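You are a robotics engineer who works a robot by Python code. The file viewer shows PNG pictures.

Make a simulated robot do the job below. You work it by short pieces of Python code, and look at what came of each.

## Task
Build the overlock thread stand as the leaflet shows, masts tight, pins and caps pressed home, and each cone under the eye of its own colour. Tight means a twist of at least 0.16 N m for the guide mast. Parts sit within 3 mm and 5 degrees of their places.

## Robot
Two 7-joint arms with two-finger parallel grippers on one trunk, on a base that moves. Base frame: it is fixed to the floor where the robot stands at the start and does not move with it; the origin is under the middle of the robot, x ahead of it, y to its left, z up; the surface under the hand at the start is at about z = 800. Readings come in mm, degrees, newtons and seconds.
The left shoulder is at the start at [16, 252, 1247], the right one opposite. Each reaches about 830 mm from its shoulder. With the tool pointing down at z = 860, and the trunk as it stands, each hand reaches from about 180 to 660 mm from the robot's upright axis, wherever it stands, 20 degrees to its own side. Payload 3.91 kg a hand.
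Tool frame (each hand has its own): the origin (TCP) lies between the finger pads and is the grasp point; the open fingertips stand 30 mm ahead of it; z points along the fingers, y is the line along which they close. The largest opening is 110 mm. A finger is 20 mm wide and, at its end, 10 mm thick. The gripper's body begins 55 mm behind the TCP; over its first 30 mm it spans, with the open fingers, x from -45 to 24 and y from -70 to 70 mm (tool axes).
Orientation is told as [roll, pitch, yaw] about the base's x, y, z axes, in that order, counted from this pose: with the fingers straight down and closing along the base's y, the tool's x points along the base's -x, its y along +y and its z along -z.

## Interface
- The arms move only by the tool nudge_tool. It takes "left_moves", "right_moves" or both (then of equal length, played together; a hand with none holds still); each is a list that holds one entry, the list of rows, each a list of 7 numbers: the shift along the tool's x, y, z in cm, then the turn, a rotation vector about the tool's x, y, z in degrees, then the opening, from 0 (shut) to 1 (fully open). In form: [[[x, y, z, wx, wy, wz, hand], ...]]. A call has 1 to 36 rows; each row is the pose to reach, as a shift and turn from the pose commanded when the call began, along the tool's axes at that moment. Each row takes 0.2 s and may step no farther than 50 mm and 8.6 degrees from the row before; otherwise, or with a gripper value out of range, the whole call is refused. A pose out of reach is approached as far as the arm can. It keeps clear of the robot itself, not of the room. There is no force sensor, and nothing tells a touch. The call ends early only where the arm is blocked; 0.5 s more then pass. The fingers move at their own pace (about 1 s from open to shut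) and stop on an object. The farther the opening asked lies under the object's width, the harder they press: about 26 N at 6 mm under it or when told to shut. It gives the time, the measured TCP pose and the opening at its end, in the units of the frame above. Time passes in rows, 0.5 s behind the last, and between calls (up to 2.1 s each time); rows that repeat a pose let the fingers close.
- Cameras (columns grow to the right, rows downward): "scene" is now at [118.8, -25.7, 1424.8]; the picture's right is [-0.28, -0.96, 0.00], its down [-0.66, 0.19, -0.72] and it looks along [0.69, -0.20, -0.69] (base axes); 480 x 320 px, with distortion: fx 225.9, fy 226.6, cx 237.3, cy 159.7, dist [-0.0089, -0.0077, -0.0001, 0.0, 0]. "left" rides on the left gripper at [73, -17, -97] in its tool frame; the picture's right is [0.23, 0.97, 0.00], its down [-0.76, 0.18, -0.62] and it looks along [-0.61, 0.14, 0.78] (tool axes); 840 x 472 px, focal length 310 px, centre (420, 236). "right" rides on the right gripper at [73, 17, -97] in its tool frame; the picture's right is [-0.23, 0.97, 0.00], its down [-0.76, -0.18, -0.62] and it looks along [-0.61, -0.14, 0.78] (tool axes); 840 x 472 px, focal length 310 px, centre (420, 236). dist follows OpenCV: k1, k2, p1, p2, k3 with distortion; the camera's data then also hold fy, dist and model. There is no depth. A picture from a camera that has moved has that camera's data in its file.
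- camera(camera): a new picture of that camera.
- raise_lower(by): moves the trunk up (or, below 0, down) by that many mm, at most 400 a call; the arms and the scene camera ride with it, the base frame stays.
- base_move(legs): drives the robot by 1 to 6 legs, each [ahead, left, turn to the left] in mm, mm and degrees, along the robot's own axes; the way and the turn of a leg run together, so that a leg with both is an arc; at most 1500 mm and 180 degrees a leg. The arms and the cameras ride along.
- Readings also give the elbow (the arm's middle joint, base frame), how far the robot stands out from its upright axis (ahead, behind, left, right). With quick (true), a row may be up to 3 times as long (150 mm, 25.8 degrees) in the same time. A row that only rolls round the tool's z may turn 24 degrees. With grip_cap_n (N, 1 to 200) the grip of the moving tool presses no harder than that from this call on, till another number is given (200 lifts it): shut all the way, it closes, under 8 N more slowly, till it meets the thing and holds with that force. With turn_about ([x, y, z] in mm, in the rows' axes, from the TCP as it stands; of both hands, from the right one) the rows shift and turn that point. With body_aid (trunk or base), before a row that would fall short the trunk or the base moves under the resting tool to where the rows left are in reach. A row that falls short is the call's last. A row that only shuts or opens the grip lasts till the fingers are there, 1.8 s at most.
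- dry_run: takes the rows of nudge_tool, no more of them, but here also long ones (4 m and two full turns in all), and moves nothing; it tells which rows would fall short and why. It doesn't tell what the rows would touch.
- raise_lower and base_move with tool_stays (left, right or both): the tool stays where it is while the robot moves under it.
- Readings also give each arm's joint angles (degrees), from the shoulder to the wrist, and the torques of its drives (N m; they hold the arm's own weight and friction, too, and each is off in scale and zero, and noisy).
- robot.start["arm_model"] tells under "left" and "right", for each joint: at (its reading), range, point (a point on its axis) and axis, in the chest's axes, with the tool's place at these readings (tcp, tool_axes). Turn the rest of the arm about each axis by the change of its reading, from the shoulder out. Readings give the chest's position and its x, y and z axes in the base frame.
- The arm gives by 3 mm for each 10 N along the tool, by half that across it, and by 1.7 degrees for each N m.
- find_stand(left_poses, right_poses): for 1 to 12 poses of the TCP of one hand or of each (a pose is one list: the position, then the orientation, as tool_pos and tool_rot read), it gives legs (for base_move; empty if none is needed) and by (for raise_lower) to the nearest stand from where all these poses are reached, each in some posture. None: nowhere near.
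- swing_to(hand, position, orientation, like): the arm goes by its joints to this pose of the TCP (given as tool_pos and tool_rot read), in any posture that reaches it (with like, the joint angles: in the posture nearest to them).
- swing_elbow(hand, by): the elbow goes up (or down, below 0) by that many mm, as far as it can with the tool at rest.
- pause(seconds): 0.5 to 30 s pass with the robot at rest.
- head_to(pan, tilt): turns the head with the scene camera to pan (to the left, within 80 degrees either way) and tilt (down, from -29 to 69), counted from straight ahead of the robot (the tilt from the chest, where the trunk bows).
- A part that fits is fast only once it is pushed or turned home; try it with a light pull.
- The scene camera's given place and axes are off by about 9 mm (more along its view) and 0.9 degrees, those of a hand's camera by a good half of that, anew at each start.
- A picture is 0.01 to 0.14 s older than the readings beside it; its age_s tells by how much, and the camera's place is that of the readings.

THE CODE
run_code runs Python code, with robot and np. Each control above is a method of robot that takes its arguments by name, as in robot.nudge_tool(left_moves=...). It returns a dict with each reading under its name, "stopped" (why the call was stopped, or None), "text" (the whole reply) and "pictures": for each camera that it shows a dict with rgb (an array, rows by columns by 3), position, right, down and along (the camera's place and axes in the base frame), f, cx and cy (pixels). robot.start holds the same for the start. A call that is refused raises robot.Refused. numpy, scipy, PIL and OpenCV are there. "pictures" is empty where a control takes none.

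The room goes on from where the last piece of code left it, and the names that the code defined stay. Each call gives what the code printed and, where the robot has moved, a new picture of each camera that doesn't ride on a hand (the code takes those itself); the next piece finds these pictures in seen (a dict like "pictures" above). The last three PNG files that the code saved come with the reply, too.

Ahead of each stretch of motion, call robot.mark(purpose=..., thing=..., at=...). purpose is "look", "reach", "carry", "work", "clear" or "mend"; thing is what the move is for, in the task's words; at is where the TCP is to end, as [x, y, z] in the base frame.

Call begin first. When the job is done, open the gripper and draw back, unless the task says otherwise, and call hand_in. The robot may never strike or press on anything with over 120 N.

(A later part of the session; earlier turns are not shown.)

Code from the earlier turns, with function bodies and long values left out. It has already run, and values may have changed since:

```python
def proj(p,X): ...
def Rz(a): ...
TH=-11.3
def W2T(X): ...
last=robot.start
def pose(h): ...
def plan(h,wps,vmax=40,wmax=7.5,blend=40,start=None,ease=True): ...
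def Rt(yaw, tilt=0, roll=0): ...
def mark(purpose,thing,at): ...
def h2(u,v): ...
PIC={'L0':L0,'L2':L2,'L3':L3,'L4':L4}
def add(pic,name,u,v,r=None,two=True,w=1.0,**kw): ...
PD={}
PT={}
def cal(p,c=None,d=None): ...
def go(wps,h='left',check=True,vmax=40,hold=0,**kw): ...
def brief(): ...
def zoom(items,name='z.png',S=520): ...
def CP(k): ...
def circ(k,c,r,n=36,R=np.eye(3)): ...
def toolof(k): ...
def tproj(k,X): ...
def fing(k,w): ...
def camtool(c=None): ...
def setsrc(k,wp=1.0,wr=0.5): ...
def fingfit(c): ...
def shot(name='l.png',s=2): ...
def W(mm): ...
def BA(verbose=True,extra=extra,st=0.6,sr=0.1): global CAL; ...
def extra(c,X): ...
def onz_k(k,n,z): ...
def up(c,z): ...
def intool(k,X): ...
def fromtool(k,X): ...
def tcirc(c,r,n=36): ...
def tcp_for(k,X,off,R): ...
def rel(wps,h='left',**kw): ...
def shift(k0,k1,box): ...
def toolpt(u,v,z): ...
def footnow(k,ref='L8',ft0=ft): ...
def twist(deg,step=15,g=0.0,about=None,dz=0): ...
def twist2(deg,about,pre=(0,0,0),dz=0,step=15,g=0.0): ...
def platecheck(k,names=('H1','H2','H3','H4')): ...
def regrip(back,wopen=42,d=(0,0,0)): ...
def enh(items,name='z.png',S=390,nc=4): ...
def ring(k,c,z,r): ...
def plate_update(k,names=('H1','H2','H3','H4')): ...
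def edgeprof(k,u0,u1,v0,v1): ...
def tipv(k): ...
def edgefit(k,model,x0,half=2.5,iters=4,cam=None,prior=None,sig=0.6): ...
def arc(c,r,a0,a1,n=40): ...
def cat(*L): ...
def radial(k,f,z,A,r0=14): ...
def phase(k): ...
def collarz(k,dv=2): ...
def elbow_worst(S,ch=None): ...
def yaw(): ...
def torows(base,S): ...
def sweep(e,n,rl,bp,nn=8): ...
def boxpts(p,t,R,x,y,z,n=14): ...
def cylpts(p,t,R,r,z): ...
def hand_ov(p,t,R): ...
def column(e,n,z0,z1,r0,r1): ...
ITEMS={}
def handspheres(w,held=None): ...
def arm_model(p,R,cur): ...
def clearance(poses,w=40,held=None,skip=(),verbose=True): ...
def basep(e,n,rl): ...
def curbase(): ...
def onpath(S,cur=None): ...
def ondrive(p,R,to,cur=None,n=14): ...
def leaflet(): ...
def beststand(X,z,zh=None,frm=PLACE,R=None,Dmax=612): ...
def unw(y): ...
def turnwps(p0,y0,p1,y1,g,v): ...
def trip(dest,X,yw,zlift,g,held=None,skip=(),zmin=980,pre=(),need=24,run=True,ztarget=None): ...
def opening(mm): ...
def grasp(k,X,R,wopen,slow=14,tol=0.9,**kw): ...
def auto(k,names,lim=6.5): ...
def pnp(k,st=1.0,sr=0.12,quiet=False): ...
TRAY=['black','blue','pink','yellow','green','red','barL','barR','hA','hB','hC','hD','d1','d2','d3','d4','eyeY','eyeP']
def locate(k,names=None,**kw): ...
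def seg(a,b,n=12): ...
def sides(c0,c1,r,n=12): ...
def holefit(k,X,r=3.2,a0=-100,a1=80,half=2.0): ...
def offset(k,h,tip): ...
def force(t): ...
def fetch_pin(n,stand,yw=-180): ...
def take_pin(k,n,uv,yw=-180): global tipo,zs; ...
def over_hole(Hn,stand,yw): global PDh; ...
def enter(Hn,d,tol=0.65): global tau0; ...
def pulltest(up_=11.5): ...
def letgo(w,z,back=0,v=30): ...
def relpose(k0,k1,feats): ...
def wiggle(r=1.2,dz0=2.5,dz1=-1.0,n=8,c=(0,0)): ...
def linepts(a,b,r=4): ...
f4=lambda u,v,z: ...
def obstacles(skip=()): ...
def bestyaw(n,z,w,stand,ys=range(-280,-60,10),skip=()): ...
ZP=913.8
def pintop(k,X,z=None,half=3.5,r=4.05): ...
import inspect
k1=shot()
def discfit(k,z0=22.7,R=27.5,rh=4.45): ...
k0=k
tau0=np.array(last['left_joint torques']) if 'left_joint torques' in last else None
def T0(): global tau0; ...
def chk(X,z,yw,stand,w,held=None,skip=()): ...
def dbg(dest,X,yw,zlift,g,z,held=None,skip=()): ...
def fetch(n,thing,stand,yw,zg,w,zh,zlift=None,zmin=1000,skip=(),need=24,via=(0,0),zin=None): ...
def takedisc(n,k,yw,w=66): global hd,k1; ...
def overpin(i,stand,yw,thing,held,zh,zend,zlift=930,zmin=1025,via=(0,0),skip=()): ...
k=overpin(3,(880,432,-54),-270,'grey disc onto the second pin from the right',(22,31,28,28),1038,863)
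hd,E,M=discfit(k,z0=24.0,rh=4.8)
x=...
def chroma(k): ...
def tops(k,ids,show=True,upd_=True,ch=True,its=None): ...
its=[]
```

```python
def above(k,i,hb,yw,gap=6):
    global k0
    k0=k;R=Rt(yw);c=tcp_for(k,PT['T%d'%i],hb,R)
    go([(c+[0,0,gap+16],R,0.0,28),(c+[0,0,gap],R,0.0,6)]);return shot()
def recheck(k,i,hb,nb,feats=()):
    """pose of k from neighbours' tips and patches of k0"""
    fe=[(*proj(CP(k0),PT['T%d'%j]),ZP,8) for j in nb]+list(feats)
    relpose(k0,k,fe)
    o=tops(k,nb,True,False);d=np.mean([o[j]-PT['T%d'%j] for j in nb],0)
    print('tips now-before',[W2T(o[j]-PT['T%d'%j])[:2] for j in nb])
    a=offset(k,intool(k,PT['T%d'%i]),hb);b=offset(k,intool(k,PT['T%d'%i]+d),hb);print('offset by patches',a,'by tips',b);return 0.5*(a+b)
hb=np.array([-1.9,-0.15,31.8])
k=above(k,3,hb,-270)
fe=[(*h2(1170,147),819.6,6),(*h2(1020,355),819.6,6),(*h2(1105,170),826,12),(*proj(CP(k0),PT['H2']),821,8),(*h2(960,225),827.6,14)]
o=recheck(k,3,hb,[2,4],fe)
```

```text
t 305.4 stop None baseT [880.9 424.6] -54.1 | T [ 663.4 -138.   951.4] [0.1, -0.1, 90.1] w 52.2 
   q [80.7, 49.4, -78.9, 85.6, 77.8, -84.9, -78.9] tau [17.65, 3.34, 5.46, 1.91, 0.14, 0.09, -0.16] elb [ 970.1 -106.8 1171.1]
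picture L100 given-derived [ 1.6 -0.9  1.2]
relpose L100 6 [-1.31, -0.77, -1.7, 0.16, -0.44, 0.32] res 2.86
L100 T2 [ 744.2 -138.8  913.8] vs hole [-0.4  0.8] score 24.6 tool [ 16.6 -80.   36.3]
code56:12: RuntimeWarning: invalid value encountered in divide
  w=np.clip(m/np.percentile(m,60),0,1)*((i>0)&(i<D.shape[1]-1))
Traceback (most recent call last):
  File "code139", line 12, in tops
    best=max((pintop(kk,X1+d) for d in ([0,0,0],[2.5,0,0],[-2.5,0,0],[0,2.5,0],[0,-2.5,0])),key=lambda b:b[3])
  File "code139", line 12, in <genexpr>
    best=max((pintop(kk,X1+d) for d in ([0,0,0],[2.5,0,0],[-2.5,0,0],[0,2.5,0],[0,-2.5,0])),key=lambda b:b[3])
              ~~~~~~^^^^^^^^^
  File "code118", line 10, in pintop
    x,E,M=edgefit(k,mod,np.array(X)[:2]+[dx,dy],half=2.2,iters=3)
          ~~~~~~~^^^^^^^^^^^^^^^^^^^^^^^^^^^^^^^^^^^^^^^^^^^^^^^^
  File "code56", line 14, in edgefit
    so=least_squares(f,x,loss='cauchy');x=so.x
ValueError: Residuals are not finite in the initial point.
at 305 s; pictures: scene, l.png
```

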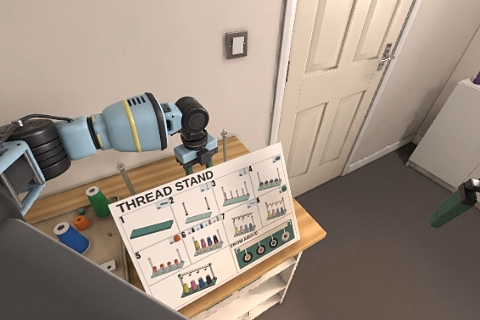

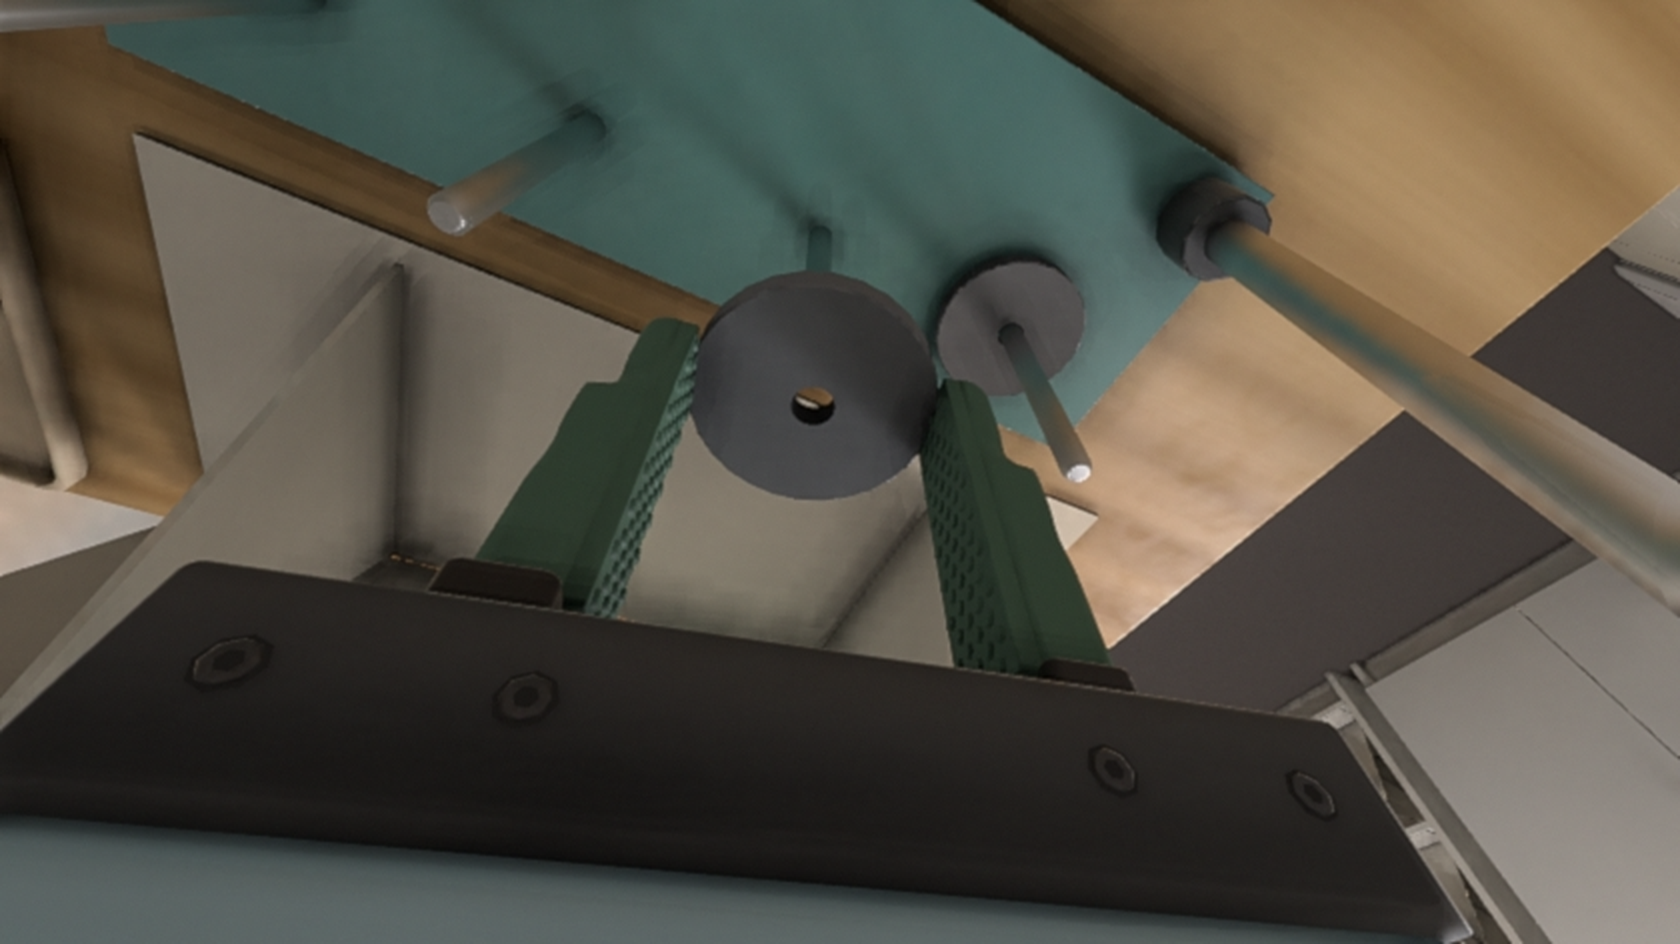

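```python
src=inspect.getsource(edgefit).replace("np.percentile(m,60),0,1)","(np.percentile(m,60)+1e-6),0,1)");exec(src)
src=inspect.getsource(relpose).replace("if -s.fun>0.6: Xs.append(X);U.append(q[0]+s.x)","print('   ',np.round([u,v]),round(-s.fun,2),np.round(s.x,2))\n        if -s.fun>0.6: Xs.append(X);U.append(q[0]+s.x)");exec(src)
fe=[(*h2(1170,147),819.6,6),(*h2(1105,170),826,12),(*proj(CP(k0),PT['H2']),821,8),(*h2(960,215),827.6,12),(*h2(319,101),802,8),(*h2(1057,428),802,8)]
o=recheck(k,3,hb,[2,4],fe)
```

```text
[298.  67.] 0.82 [-2.8  0.5]
    [508. 165.] 0.74 [-1.1  0.6]
    [585.  73.] 0.72 [3.8 3.1]
    [552.  85.] 0.69 [1.5 3.1]
    [331.  45.] 0.95 [-1.5 -0.1]
    [480. 107.] 0.96 [-1.4  0.1]
    [159.  50.] 0.98 [-3.  -0.2]
    [528. 214.] 0.96 [-0.7  0.4]
relpose L100 8 [-0.41, -0.24, -1.08, 0.05, 0.04, 0.09] res 4.06
L100 T2 [ 744.1 -138.9  913.8] vs hole [-0.4  0.8] score 24.9 tool [ 16.8 -79.4  36.3]
Traceback (most recent call last):
  File "code140", line 9, in recheck
    o=tops(k,nb,True,False);d=np.mean([o[j]-PT['T%d'%j] for j in nb],0)
  File "code139", line 12, in tops
    best=max((pintop(kk,X1+d) for d in ([0,0,0],[2.5,0,0],[-2.5,0,0],[0,2.5,0],[0,-2.5,0])),key=lambda b:b[3])
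  File "code139", line 12, in <genexpr>
    best=max((pintop(kk,X1+d) for d in ([0,0,0],[2.5,0,0],[-2.5,0,0],[0,2.5,0],[0,-2.5,0])),key=lambda b:b[3])
              ~~~~~~^^^^^^^^^
  File "code118", line 11, in pintop
    sc=np.sum(np.exp(-(np.min(np.linalg.norm(M[:,None]-E[None],axis=2),1)/0.5)**2))
                       ~~~~~~^^^^^^^^^^^^^^^^^^^^^^^^^^^^^^^^^^^^^^^^^^^^
ValueError: zero-size array to reduction operation minimum which has no identity
at 305 s; pictures: none, as the robot has not moved
```

```python
src=inspect.getsource(pintop).replace("sc=np.sum(","sc=0 if len(E)==0 else np.sum(");exec(src)
fe=[(*proj(CP(k0),PT['H2']),821,8),(*h2(960,215),827.6,12),(*h2(319,101),802,8),(*h2(1057,428),802,8)]
o=recheck(k,3,hb,[2,4],fe)
```

```text
[298.  67.] 0.82 [-2.8  0.5]
    [508. 165.] 0.74 [-1.1  0.6]
    [331.  45.] 0.95 [-1.5 -0.1]
    [480. 107.] 0.96 [-1.4  0.1]
    [159.  50.] 0.98 [-3.  -0.2]
    [528. 214.] 0.96 [-0.7  0.4]
relpose L100 6 [-0.43, -0.14, -0.73, 0.01, 0.1, 0.04] res 0.34
L100 T2 [ 744.1 -138.8  913.8] vs hole [-0.4  0.9] score 24.5 tool [ 16.8 -79.5  36.6]
L100 T4 [ 585.2 -138.9  913.8] vs hole [ 0.5 -1.7] score 15.2 tool [-14.7  76.2  37.2]
tips now-before [array([-0. ,  0.1]), array([-0.5, -0.1])]
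offset by patches [ 0.7 -1.1 -5.1] by tips [ 0.5 -1.1 -5.1]
at 305 s; pictures: z.png
```

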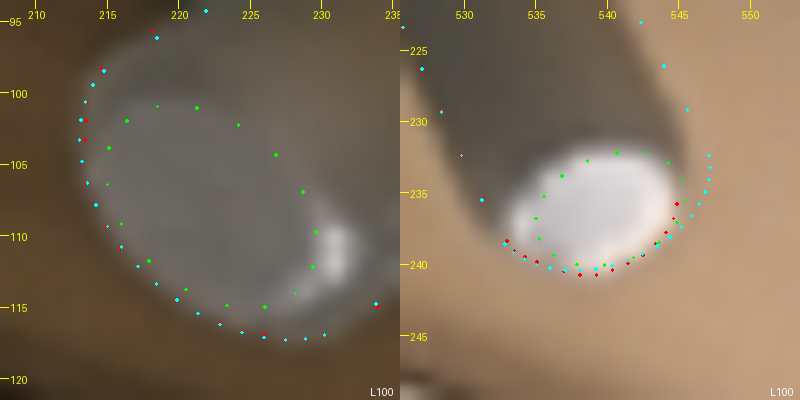

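```python
def engage(o,dz=10,f=0.85):
    T0();o=np.array(o)
    rel([((f*o[0],f*o[1],-2.5),0.0,2.5),((f*o[0],f*o[1],-dz),0.0,3.5)])
    F=force(tau0);print('force',F);k=shot('z0.png',1);zoom([(k,408,190,70)]);return k,F
k,F=engage(o)
```

```text
t 306.7 stop None baseT [880.9 424.6] -54.1 | T [ 663.2 -140.6  942.3] [0.1, -0.1, 90.1] w 52.2 
   q [79.8, 49.2, -79.1, 84.6, 77.3, -83.8, -79.6] tau [17.68, 3.49, 5.92, 2.15, 0.13, 0.19, -0.3] elb [ 971.1 -106.8 1169. ]
force [-0.3 -0.1  0.3]
picture L101 given-derived [ 1.6 -0.9 -1.3]
at 307 s; pictures: scene, z0.png, z.png
```

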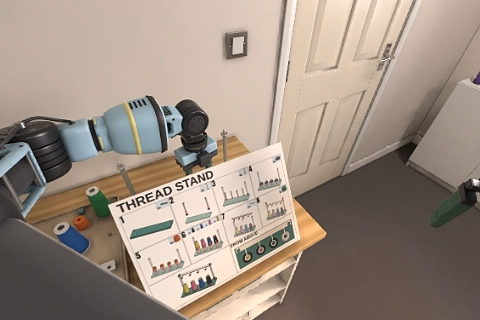

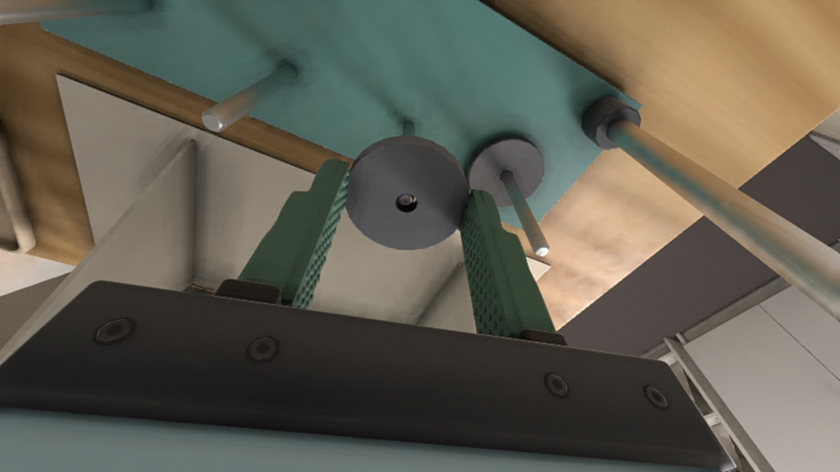

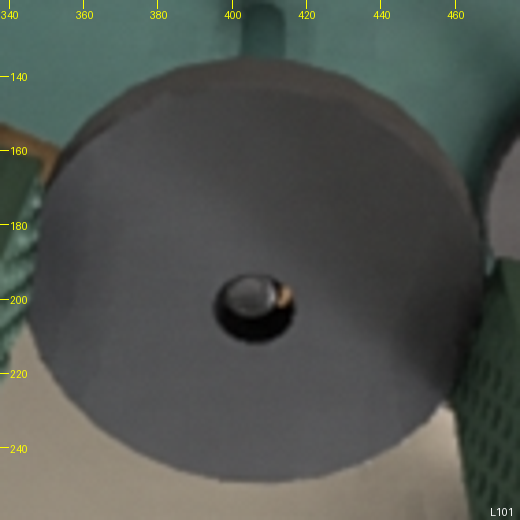

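```python
def slide(d,zend,v=15):
    z=pose('left')[0][2];dz=zend-z;d=np.array(d,float)
    rel([((*(d*0.8),dz+15),0.0,v),((*d,dz),0.0,8)])
    return shot('z0.png',1)
k=slide((-0.3,0),862.3)
```

```text
t 308.6 stop None baseT [880.9 424.6] -54.1 | T [ 662.4 -140.6  863. ] [0.0, -0.1, 90.1] w 52.2 
   q [72.8, 45.3, -80.4, 77.2, 73.5, -75.7, -82.1] tau [18.06, 4.45, 5.31, 2.13, 0.16, 0.18, -0.28] elb [ 958.9  -92.7 1135.8]
picture L102 given-derived [ 2.1 -1.1 -1.6]
at 309 s; pictures: scene, z0.png
```

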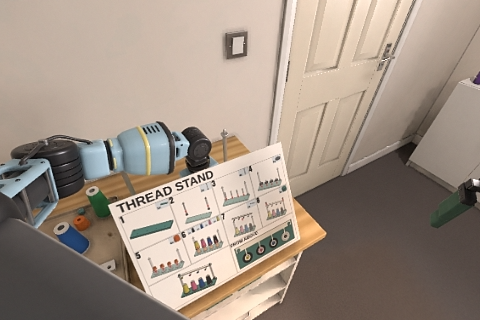

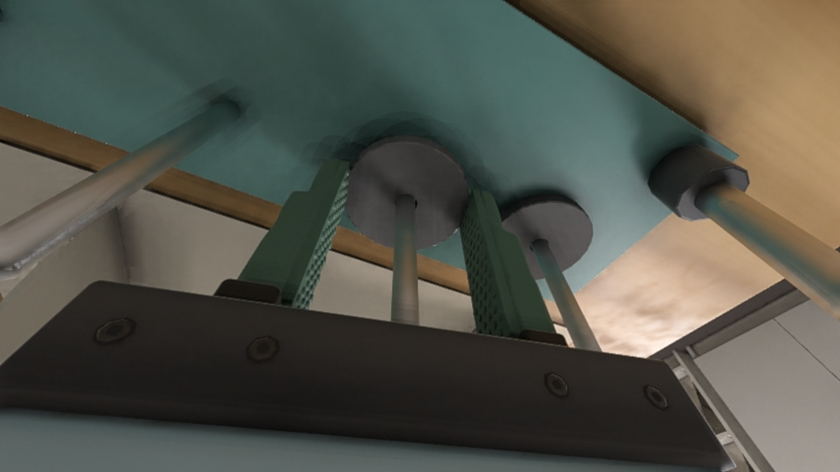

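```python
def leave(i,thing,w,z,item,key):
    mark('clear',thing,up(PT['H%d'%i],z));letgo(w,z)
    ITEMS[key]=np.array([*W2T(PT['H%d'%i])[:2],*item]);return shot('z0.png',1)
ka=leave(3,'grey disc on pin 3',66,975,(820,828,27.5,27.5),'D3')
tops(ka,[2,3,4])
bestyaw('d1',839,66,(880,450,-27),ys=range(-240,-150,10))
k=fetch('d1','grey disc',(880,450,-27),-200,838.6,66,885,zlift=1000,via=(0,30))
```

```text
t 310.7 stop None baseT [880.9 424.6] -54.1 | T [ 664.8 -141.7  972.3] [0.1, -0.2, 90.1] w 66.4 
   q [82.3, 50.2, -77.3, 86.6, 78.6, -87.6, -79.1] tau [18.3, 3.97, 5.71, 2.22, 0.16, 0.12, -0.23] elb [ 971.1 -108.6 1180.6]
picture L103 given-derived [ 1.7 -0.1  0.6]
L103 T2 [ 745.4 -137.9  913.8] vs hole [0.8 1.8] score 24.4 tool [ 12.5 -79.8  58.3]
L103 T3 [ 661.1 -137.4  913.8] vs hole [-3.5  1. ] score 19.5 tool [-4.7  2.7 58.5]
L103 T4 [ 586.1 -138.   913.8] vs hole [ 1.3 -0.8] score 14.6 tool [-18.9  76.4  58.7]
d1 [(17, -240), (22, -230), (25, -220), (26, -210), (26, -200), (25, -190), (25, -180), (23, -170), (22, -160)]
transit z 1105 T [ 986.9 -306.8 1105. ] yaw -270 -227
clear [('elbow/endwall', 24), ('finger/sL', 25), ('forearm/endwall', 49), ('cam/endwall', 50), ('body-/leaflet', 71)] reach 475 521 q2 48 85
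t 313.5 stop None baseT [880.9 424.6] -54.1 | T [ 984.5 -306.2 1103.7] [0.2, 0.2, 132.8] w 66.4 
   q [85.1, 89.9, -66.6, 82.4, 88.7, -97.8, -79.4] tau [7.32, 5.67, 5.53, 0.89, 0.2, 0.17, -0.22] elb [1186.   -73.4 1253. ]
t 315.4 stop None baseT [881.9 452.8] -27.2 | T [1305.  -151.5 1104.4] [0.2, 0.3, 159.7] w 66.4 
   q [85.1, 89.8, -66.7, 82.5, 88.6, -97.8, -79.3] tau [8.83, 4.99, 5.67, 0.18, 0.02, 0.01, -0.23] elb [1379.5  145.1 1252.7]
clear [('elbow/endwall', 25), ('body/red', 26), ('finger/red', 27), ('finger/d2', 34), ('finger/hC', 37)] reach 522 590 q2 73 85
t 317.4 stop None baseT [881.9 452.9] -27.2 | T [1309.1 -185.   883.7] [0.0, 0.1, 159.8] w 66.4 
   q [63.9, 76.3, -75.3, 62.7, 92.2, -67.6, -86.8] tau [10.31, 11.71, 4.11, 0.22, 0.17, 0.14, -0.24] elb [1337.3  100.8 1192. ]
picture L104 given-derived [ 0.5 -0.1  2.6]
pnp L104 ['barL', 'd1', 'd2', 'eyeY'] [-0.31, 0.72, 1.69, -0.09, 0.01, -0.02] maxres 0.3
d1 in tool [-1.5 -1.4 70.4]
at 317 s; pictures: scene, z0.png, z.png, l.png
```

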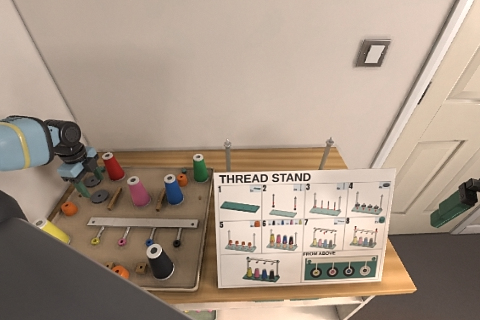

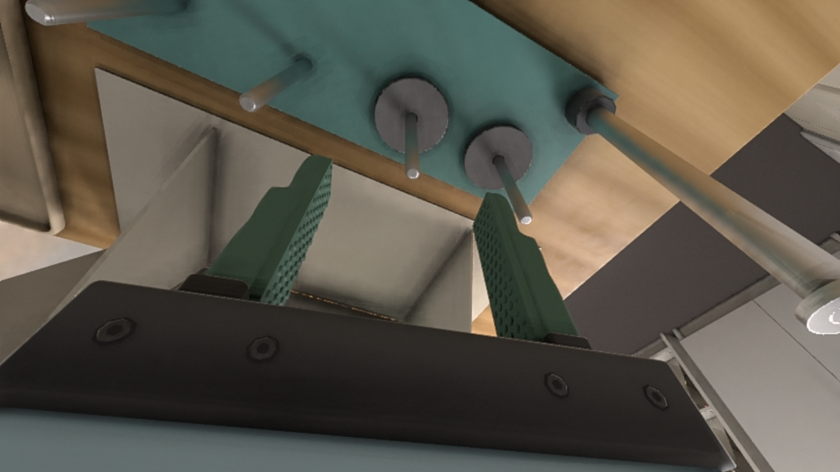

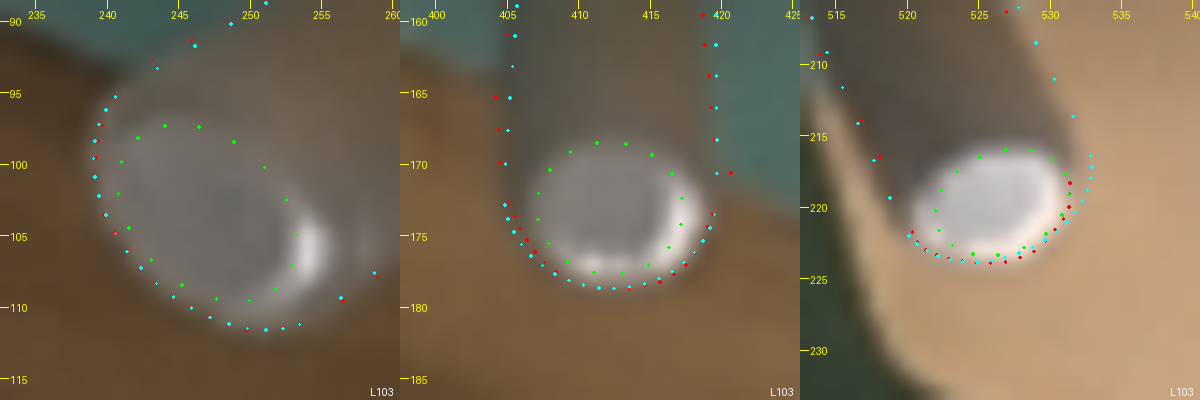

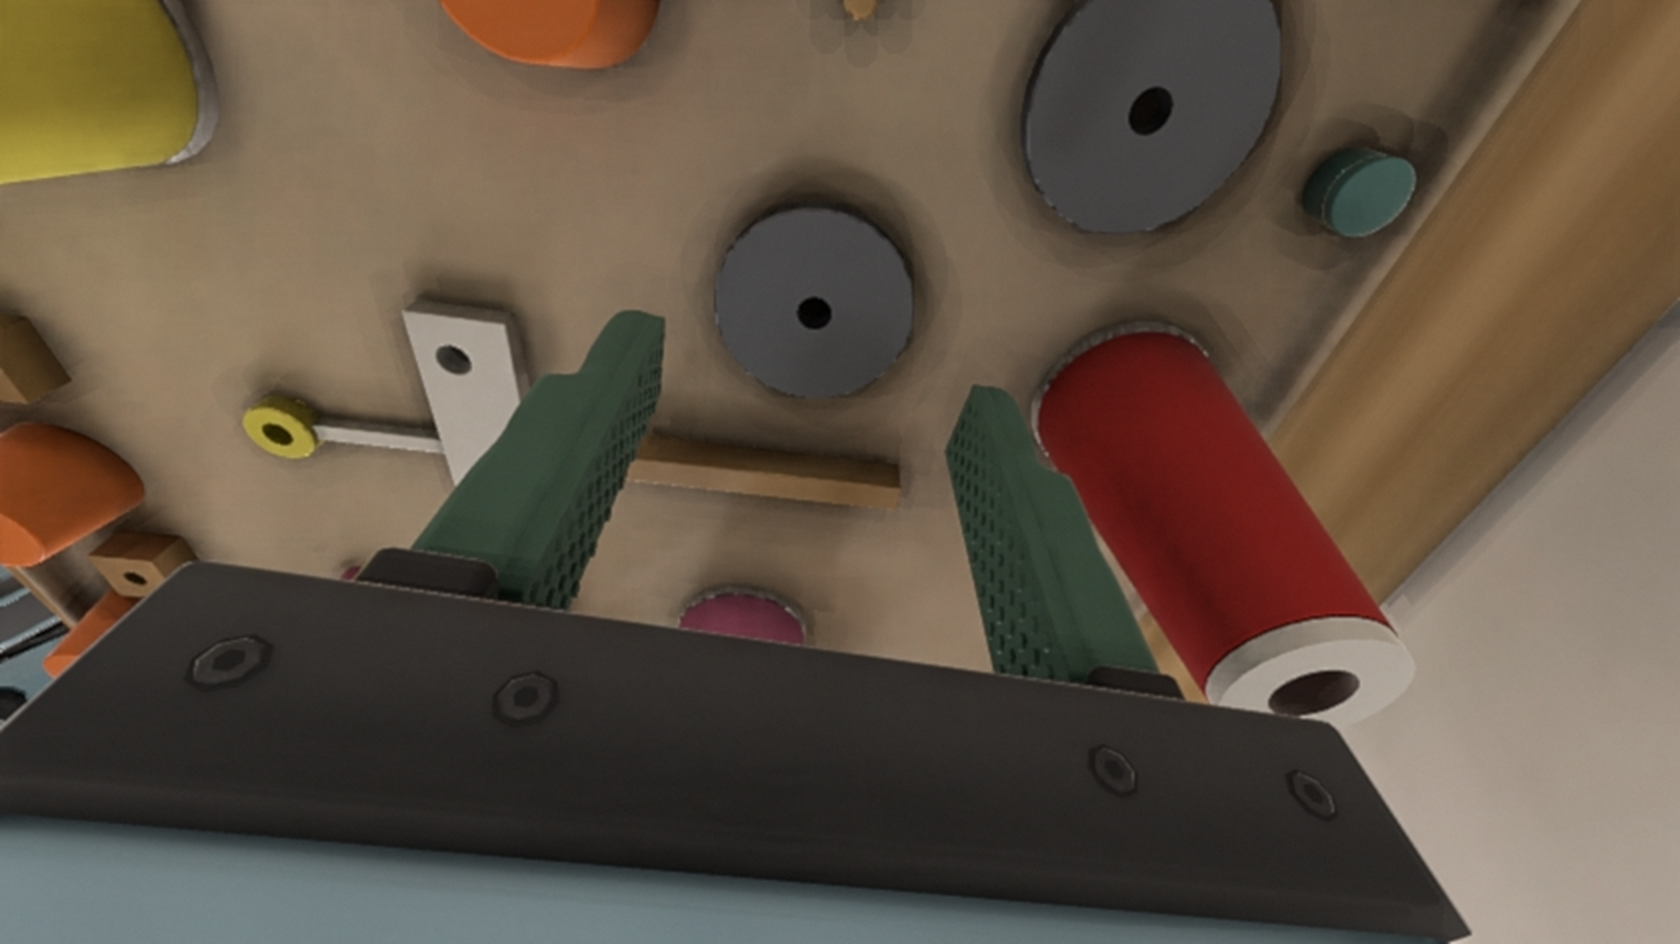

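```python
kd1=k
takedisc('d1',k,-200)
k=overpin(2,(890,432,-50),-268,'grey disc onto the second pin from the left',(22,31,28,28),1038,863)
tops(k,[1,2,3])
hd,E,M=discfit(k,z0=hd[2],rh=4.8);print(hd)
```

```text
t 319.1 stop None baseT [881.9 452.9] -27.2 | T [1307.8 -181.   840.1] [0.0, -0.2, 160.2] w 66.4 
   q [62.6, 72.6, -80.3, 57.4, 95.8, -61.6, -89.0] tau [11.44, 11.65, 3.79, -0.37, 0.14, 0.12, -0.26] elb [1323.    91.9 1173.1]
off in tool [0.5 2.4 3.2]
t 320.2 stop None baseT [881.9 452.9] -27.2 | T [1307.2 -183.7  838. ] [0.0, -0.1, 160.2] w 53.2 
   q [62.6, 72.1, -80.2, 56.6, 95.8, -61.7, -89.3] tau [10.48, 11.69, 3.9, 0.0, 0.14, 0.11, -0.27] elb [1322.4   89.4 1170.2]
picture L105 given-derived [ 2.1 -0.3 -0.2]
disc in hand [-0.7  0.  23.9] 23.05553261136307 w 53.2
transit z 1055 T [ 969.3 -130.5 1055. ] yaw -200 -245
clear [('held/sL', 25), ('finger/sL', 31), ('finger/red', 46), ('elbow/endwall', 49), ('held/red', 55)] reach 469 554 q2 52 78
t 323.5 stop None baseT [881.9 452.9] -27.2 | T [ 970.8 -129.3 1052.7] [-0.2, 0.0, 115.1] w 53.2 
   q [87.2, 56.3, -72.7, 96.3, 83.3, -97.0, -78.0] tau [16.04, 3.36, 6.41, 1.98, 0.17, 0.27, -0.31] elb [1237.    23.5 1207.9]
t 325.1 stop None baseT [888.8 434.9] -49.7 | T [ 748.5 -140.6 1051.9] [0.0, 0.0, 92.7] w 53.2 
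   q [87.1, 56.3, -72.7, 96.4, 83.3, -96.9, -77.9] tau [16.43, 3.19, 5.95, 1.82, 0.13, 0.17, -0.29] elb [1050.4  -96.7 1209.4]
clear [('finger/D3', 19), ('body/P1', 20), ('body/P3', 20), ('held/D3', 26), ('finger/P1', 29)] reach 475 514 q2 48 52
t 326.2 stop None baseT [888.8 434.8] -49.7 | T [ 746.2 -139.5 1037.4] [0.0, 0.0, 92.2] w 53.2 
   q [85.8, 55.7, -73.0, 95.8, 82.3, -95.5, -78.4] tau [16.31, 3.78, 5.74, 1.7, 0.07, 0.21, -0.27] elb [1050.8 -102.8 1202.5]
picture L106 given-derived [-0.7 -0.4  1.6]
L106 T1 [ 824.5 -139.5  913.8] vs hole [-0.1  1.5] score 24.8 tool [ 18.3 -76.1 123.6]
L106 T2 [ 745.2 -138.7  913.8] vs hole [0.6 1. ] score 23.9 tool [ -1.1   0.8 123.6]
L106 T3 [ 661.1 -137.9  913.8] vs hole [-3.5  0.5] score 27.8 tool [-21.4  82.4 123.6]
[-0.5 -0.1 23.8]
at 326 s; pictures: scene, z1.png, l.png, z.png
```

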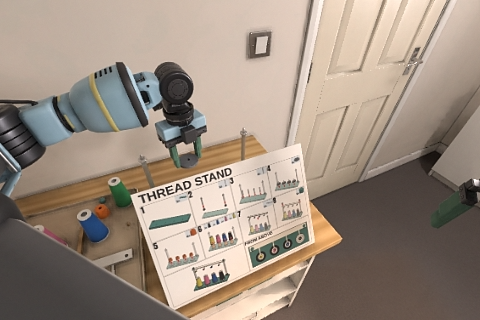

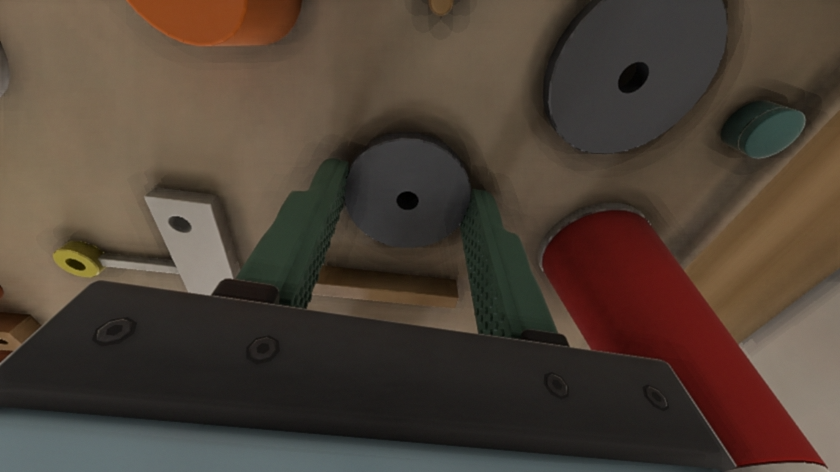

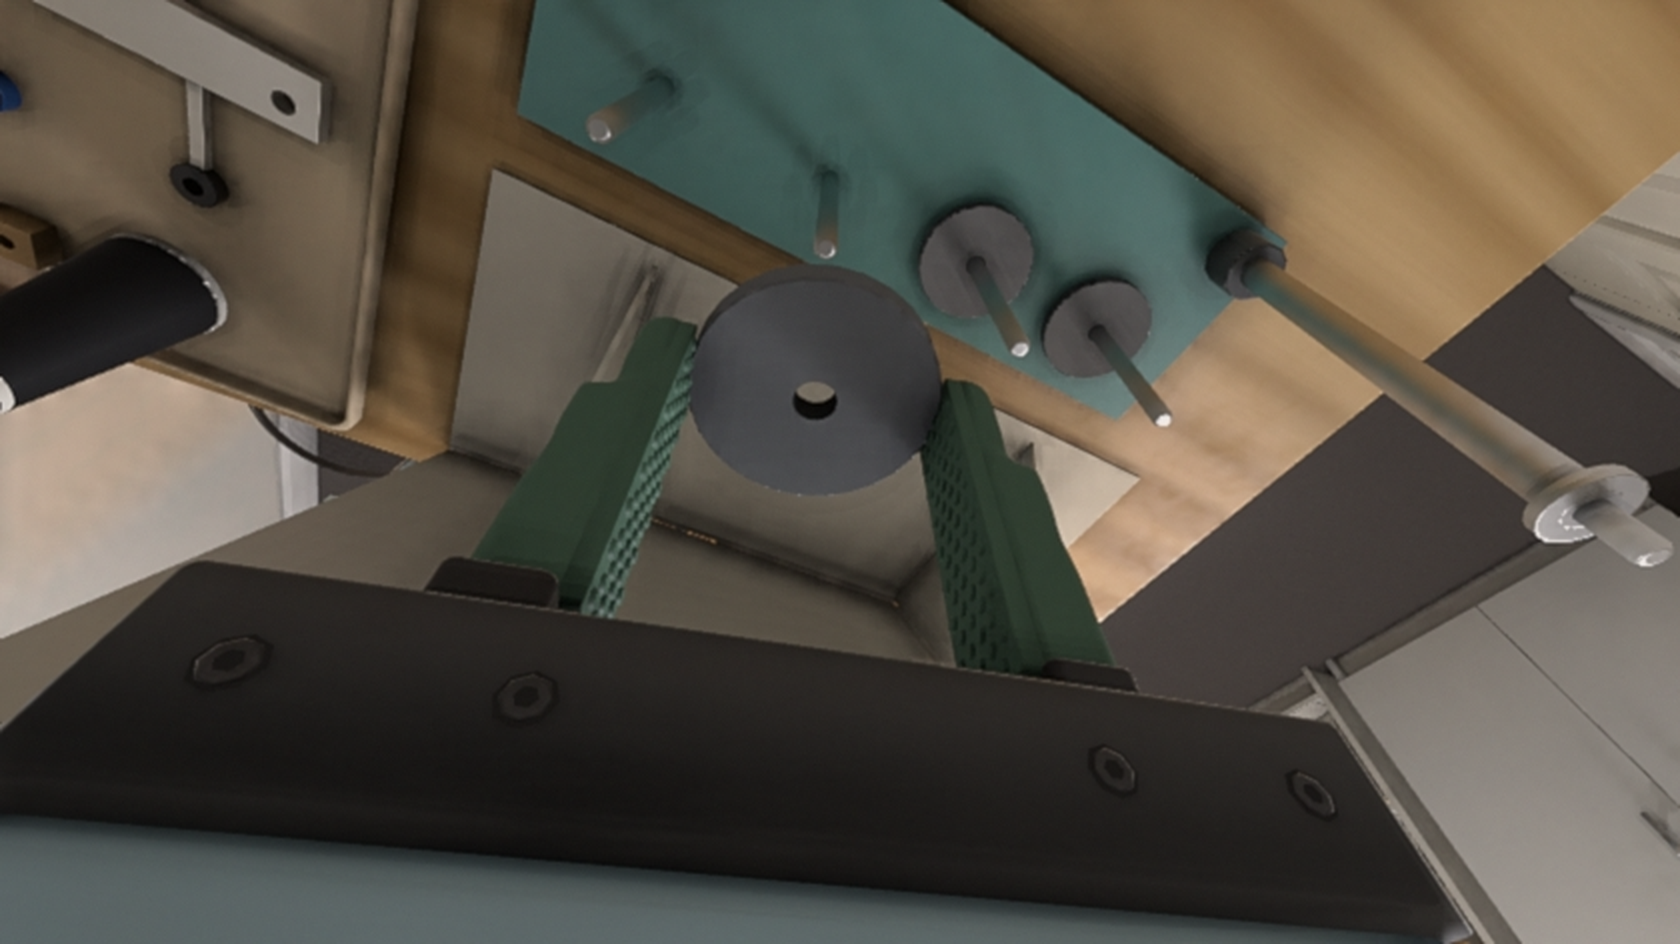

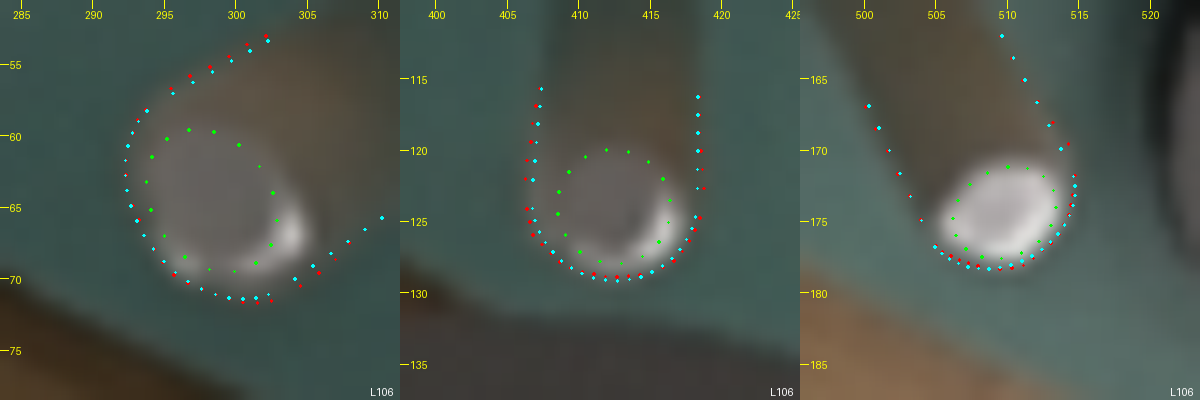

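```python
hb=np.array([-0.55,-0.05,31.8])
k=above(k,2,hb,-268)
fe=[(*proj(CP(k0),PT['H1']),821,8),(*h2(975,215),827.6,12),(*h2(493,170),802,8),(*h2(518,115),819.6,7),(*h2(1137,479),802,8),(*h2(1105,290),827.6,12)]
o=recheck(k,2,hb,[1,3],fe)
```

```text
t 327.9 stop None baseT [888.8 434.8] -49.7 | T [ 743.4 -140.1  952.6] [-0.1, 0.0, 91.7] w 53.2 
   q [77.5, 54.0, -75.4, 92.6, 76.5, -86.4, -80.2] tau [16.54, 4.3, 5.42, 2.46, 0.05, 0.19, -0.2] elb [1048.7  -95.9 1169.6]
picture L107 given-derived [ 2. -0.  1.]
    [298.  65.] 0.76 [ 4.  -0.1]
    [510. 174.] 0.9 [ 2.7 -0.1]
    [332.  42.] 0.93 [ 2.2 -0.5]
    [487. 107.] 0.96 [ 2.  -0.1]
    [246.  85.] 0.98 [ 1.  -0.5]
    [259.  57.] 0.92 [ 1.8 -0.5]
    [568. 239.] 0.92 [1.6 0. ]
    [552. 145.] 0.95 [ 2.1 -0.2]
relpose L107 8 [1.69, 0.4, -0.25, 0.06, 0.06, 0.04] res 0.6
L107 T1 [ 824.3 -139.7  913.8] vs hole [-0.3  1.3] score 23.1 tool [ 18.3 -77.2  38.6]
L107 T3 [ 661.  -137.9  913.8] vs hole [-3.6  0.5] score 17.9 tool [-20.3  81.5  38.5]
tips now-before [array([-0.2, -0.2]), array([-0.1,  0. ])]
offset by patches [ 0.3  0.1 -6.7] by tips [ 0.1  0.  -6.7]
at 328 s; pictures: scene, l.png, z.png
```

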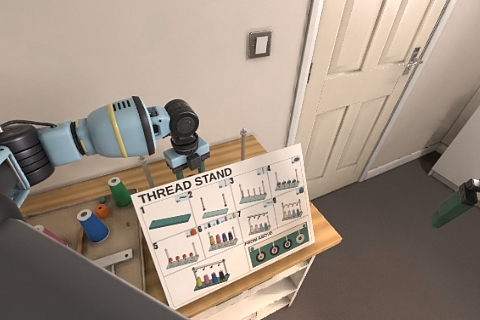

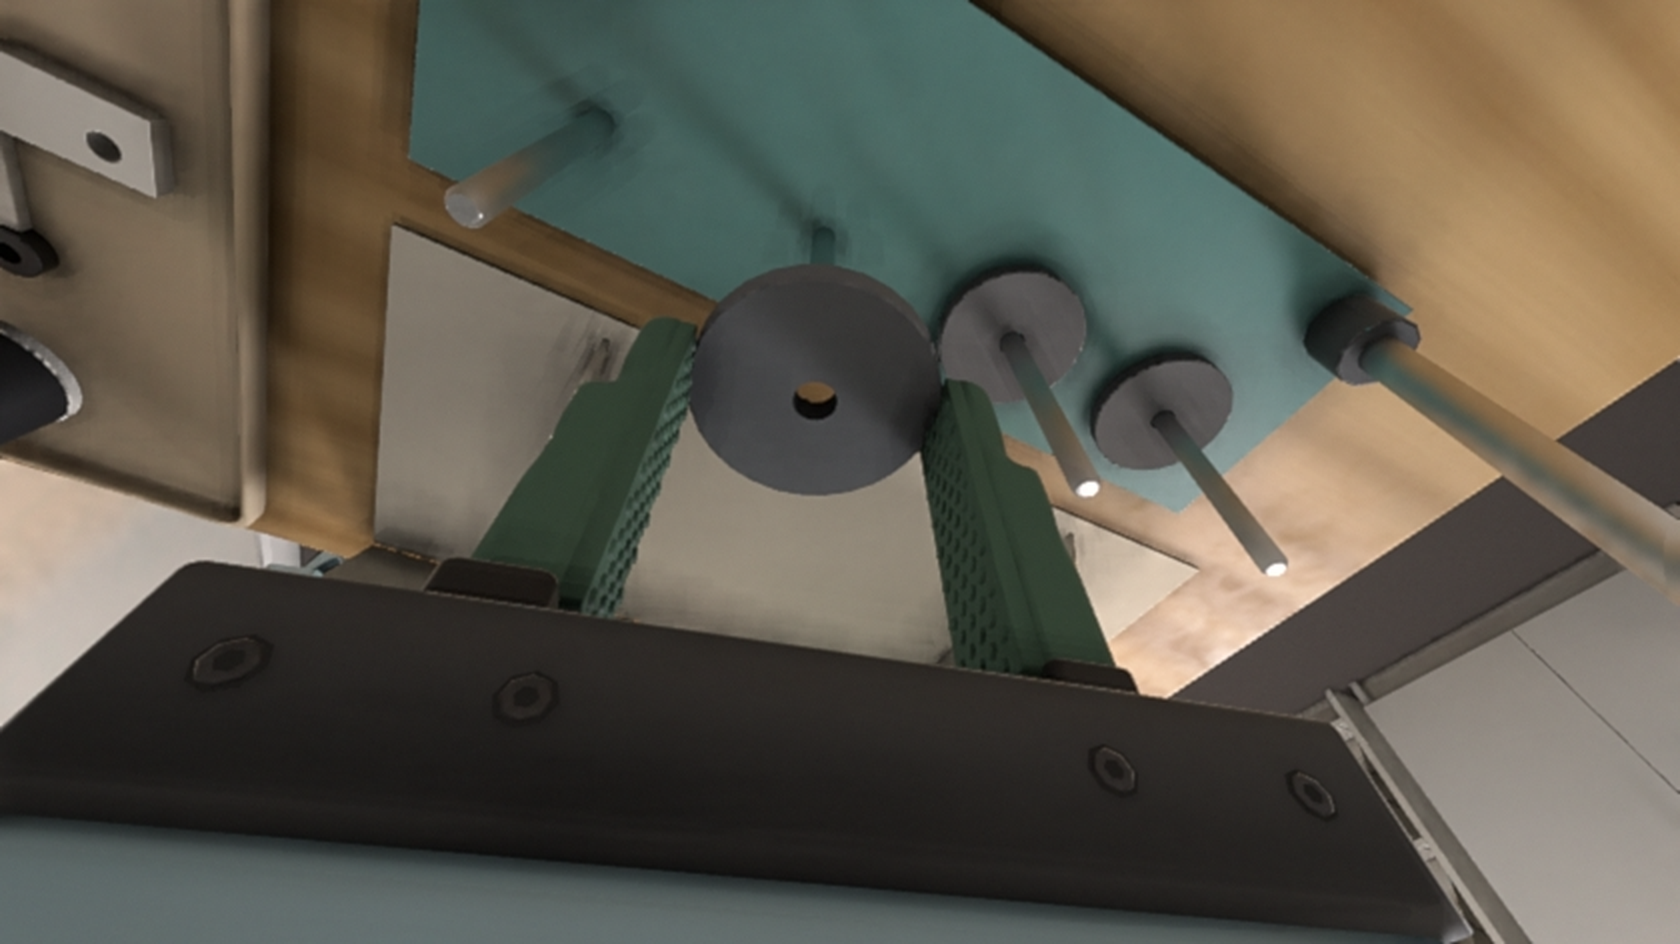

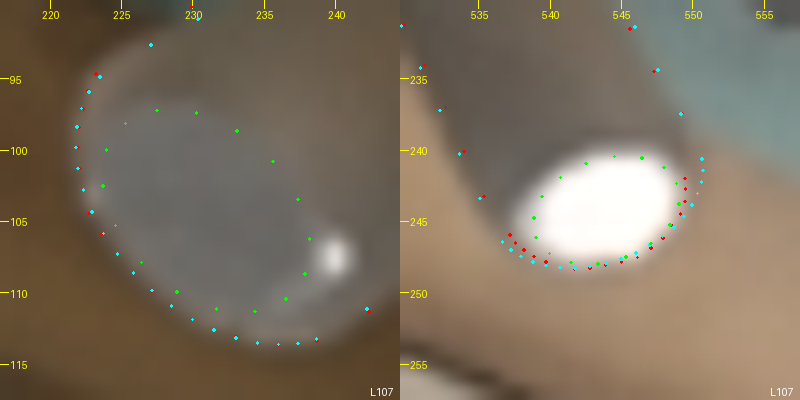

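```python
ka=k
k,F=engage(o,dz=12)
if F[2]<-3: raise RuntimeError('touch')
rel([((0,0,-35),0.0,15),((0,0,-45),0.0,10)]);k=shot()
fe2=[(*proj(CP(ka),PT['H1']),821,8),(*h2(1030,285),827.6,12),(*h2(393,226),802,8),(*h2(410,159),819.6,7),(*h2(1197,568),802,8),(*h2(1190,365),827.6,12)]
relpose(ka,k,fe2)
print('hole axis vs foot',offset(k,intool(k,up(PT['H2'],pose('left')[0][2]-31.8)),hb),'vs tip',offset(k,intool(k,up(PT['T2'],pose('left')[0][2]-31.8)),hb))
```

```text
t 329.3 stop None baseT [888.8 434.8] -49.7 | T [ 742.7 -138.3  941.1] [-0.1, -0.1, 91.6] w 53.2 
   q [76.4, 53.6, -75.7, 92.2, 75.7, -85.2, -80.1] tau [16.57, 4.23, 5.9, 2.27, 0.06, 0.16, -0.31] elb [1047.3  -94.3 1163.7]
force [ 0.  -0.   0.5]
picture L108 given-derived [2.  0.5 0.6]
t 330.6 stop None baseT [888.8 434.8] -49.7 | T [ 743.6 -139.5  894. ] [-0.1, -0.1, 91.6] w 53.2 
   q [73.5, 52.0, -78.7, 88.3, 73.8, -79.5, -81.2] tau [16.45, 4.54, 5.21, 2.34, 0.08, 0.16, -0.24] elb [1041.6  -88.7 1148.9]
picture L109 given-derived [ 1.  -0.2  1.8]
    [301.  60.] 0.9 [ 4.  -1.8]
    [515. 142.] 0.98 [ 3.2 -1.5]
    [196. 113.] 0.52 [-5.1 -0.3]
    [205.  79.] 0.91 [ 3.1 -1.7]
    [598. 284.] 0.92 [ 1.3 -0.4]
    [595. 182.] 0.95 [ 1.9 -1.4]
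relpose L109 5 [1.99, 1.65, 0.83, -0.21, 0.1, 0.07] res 0.48
hole axis vs foot [-0.6 -2.7 -0.8] vs tip [-0.  -1.7 -0.8]
at 331 s; pictures: scene, z0.png, z.png, l.png
```

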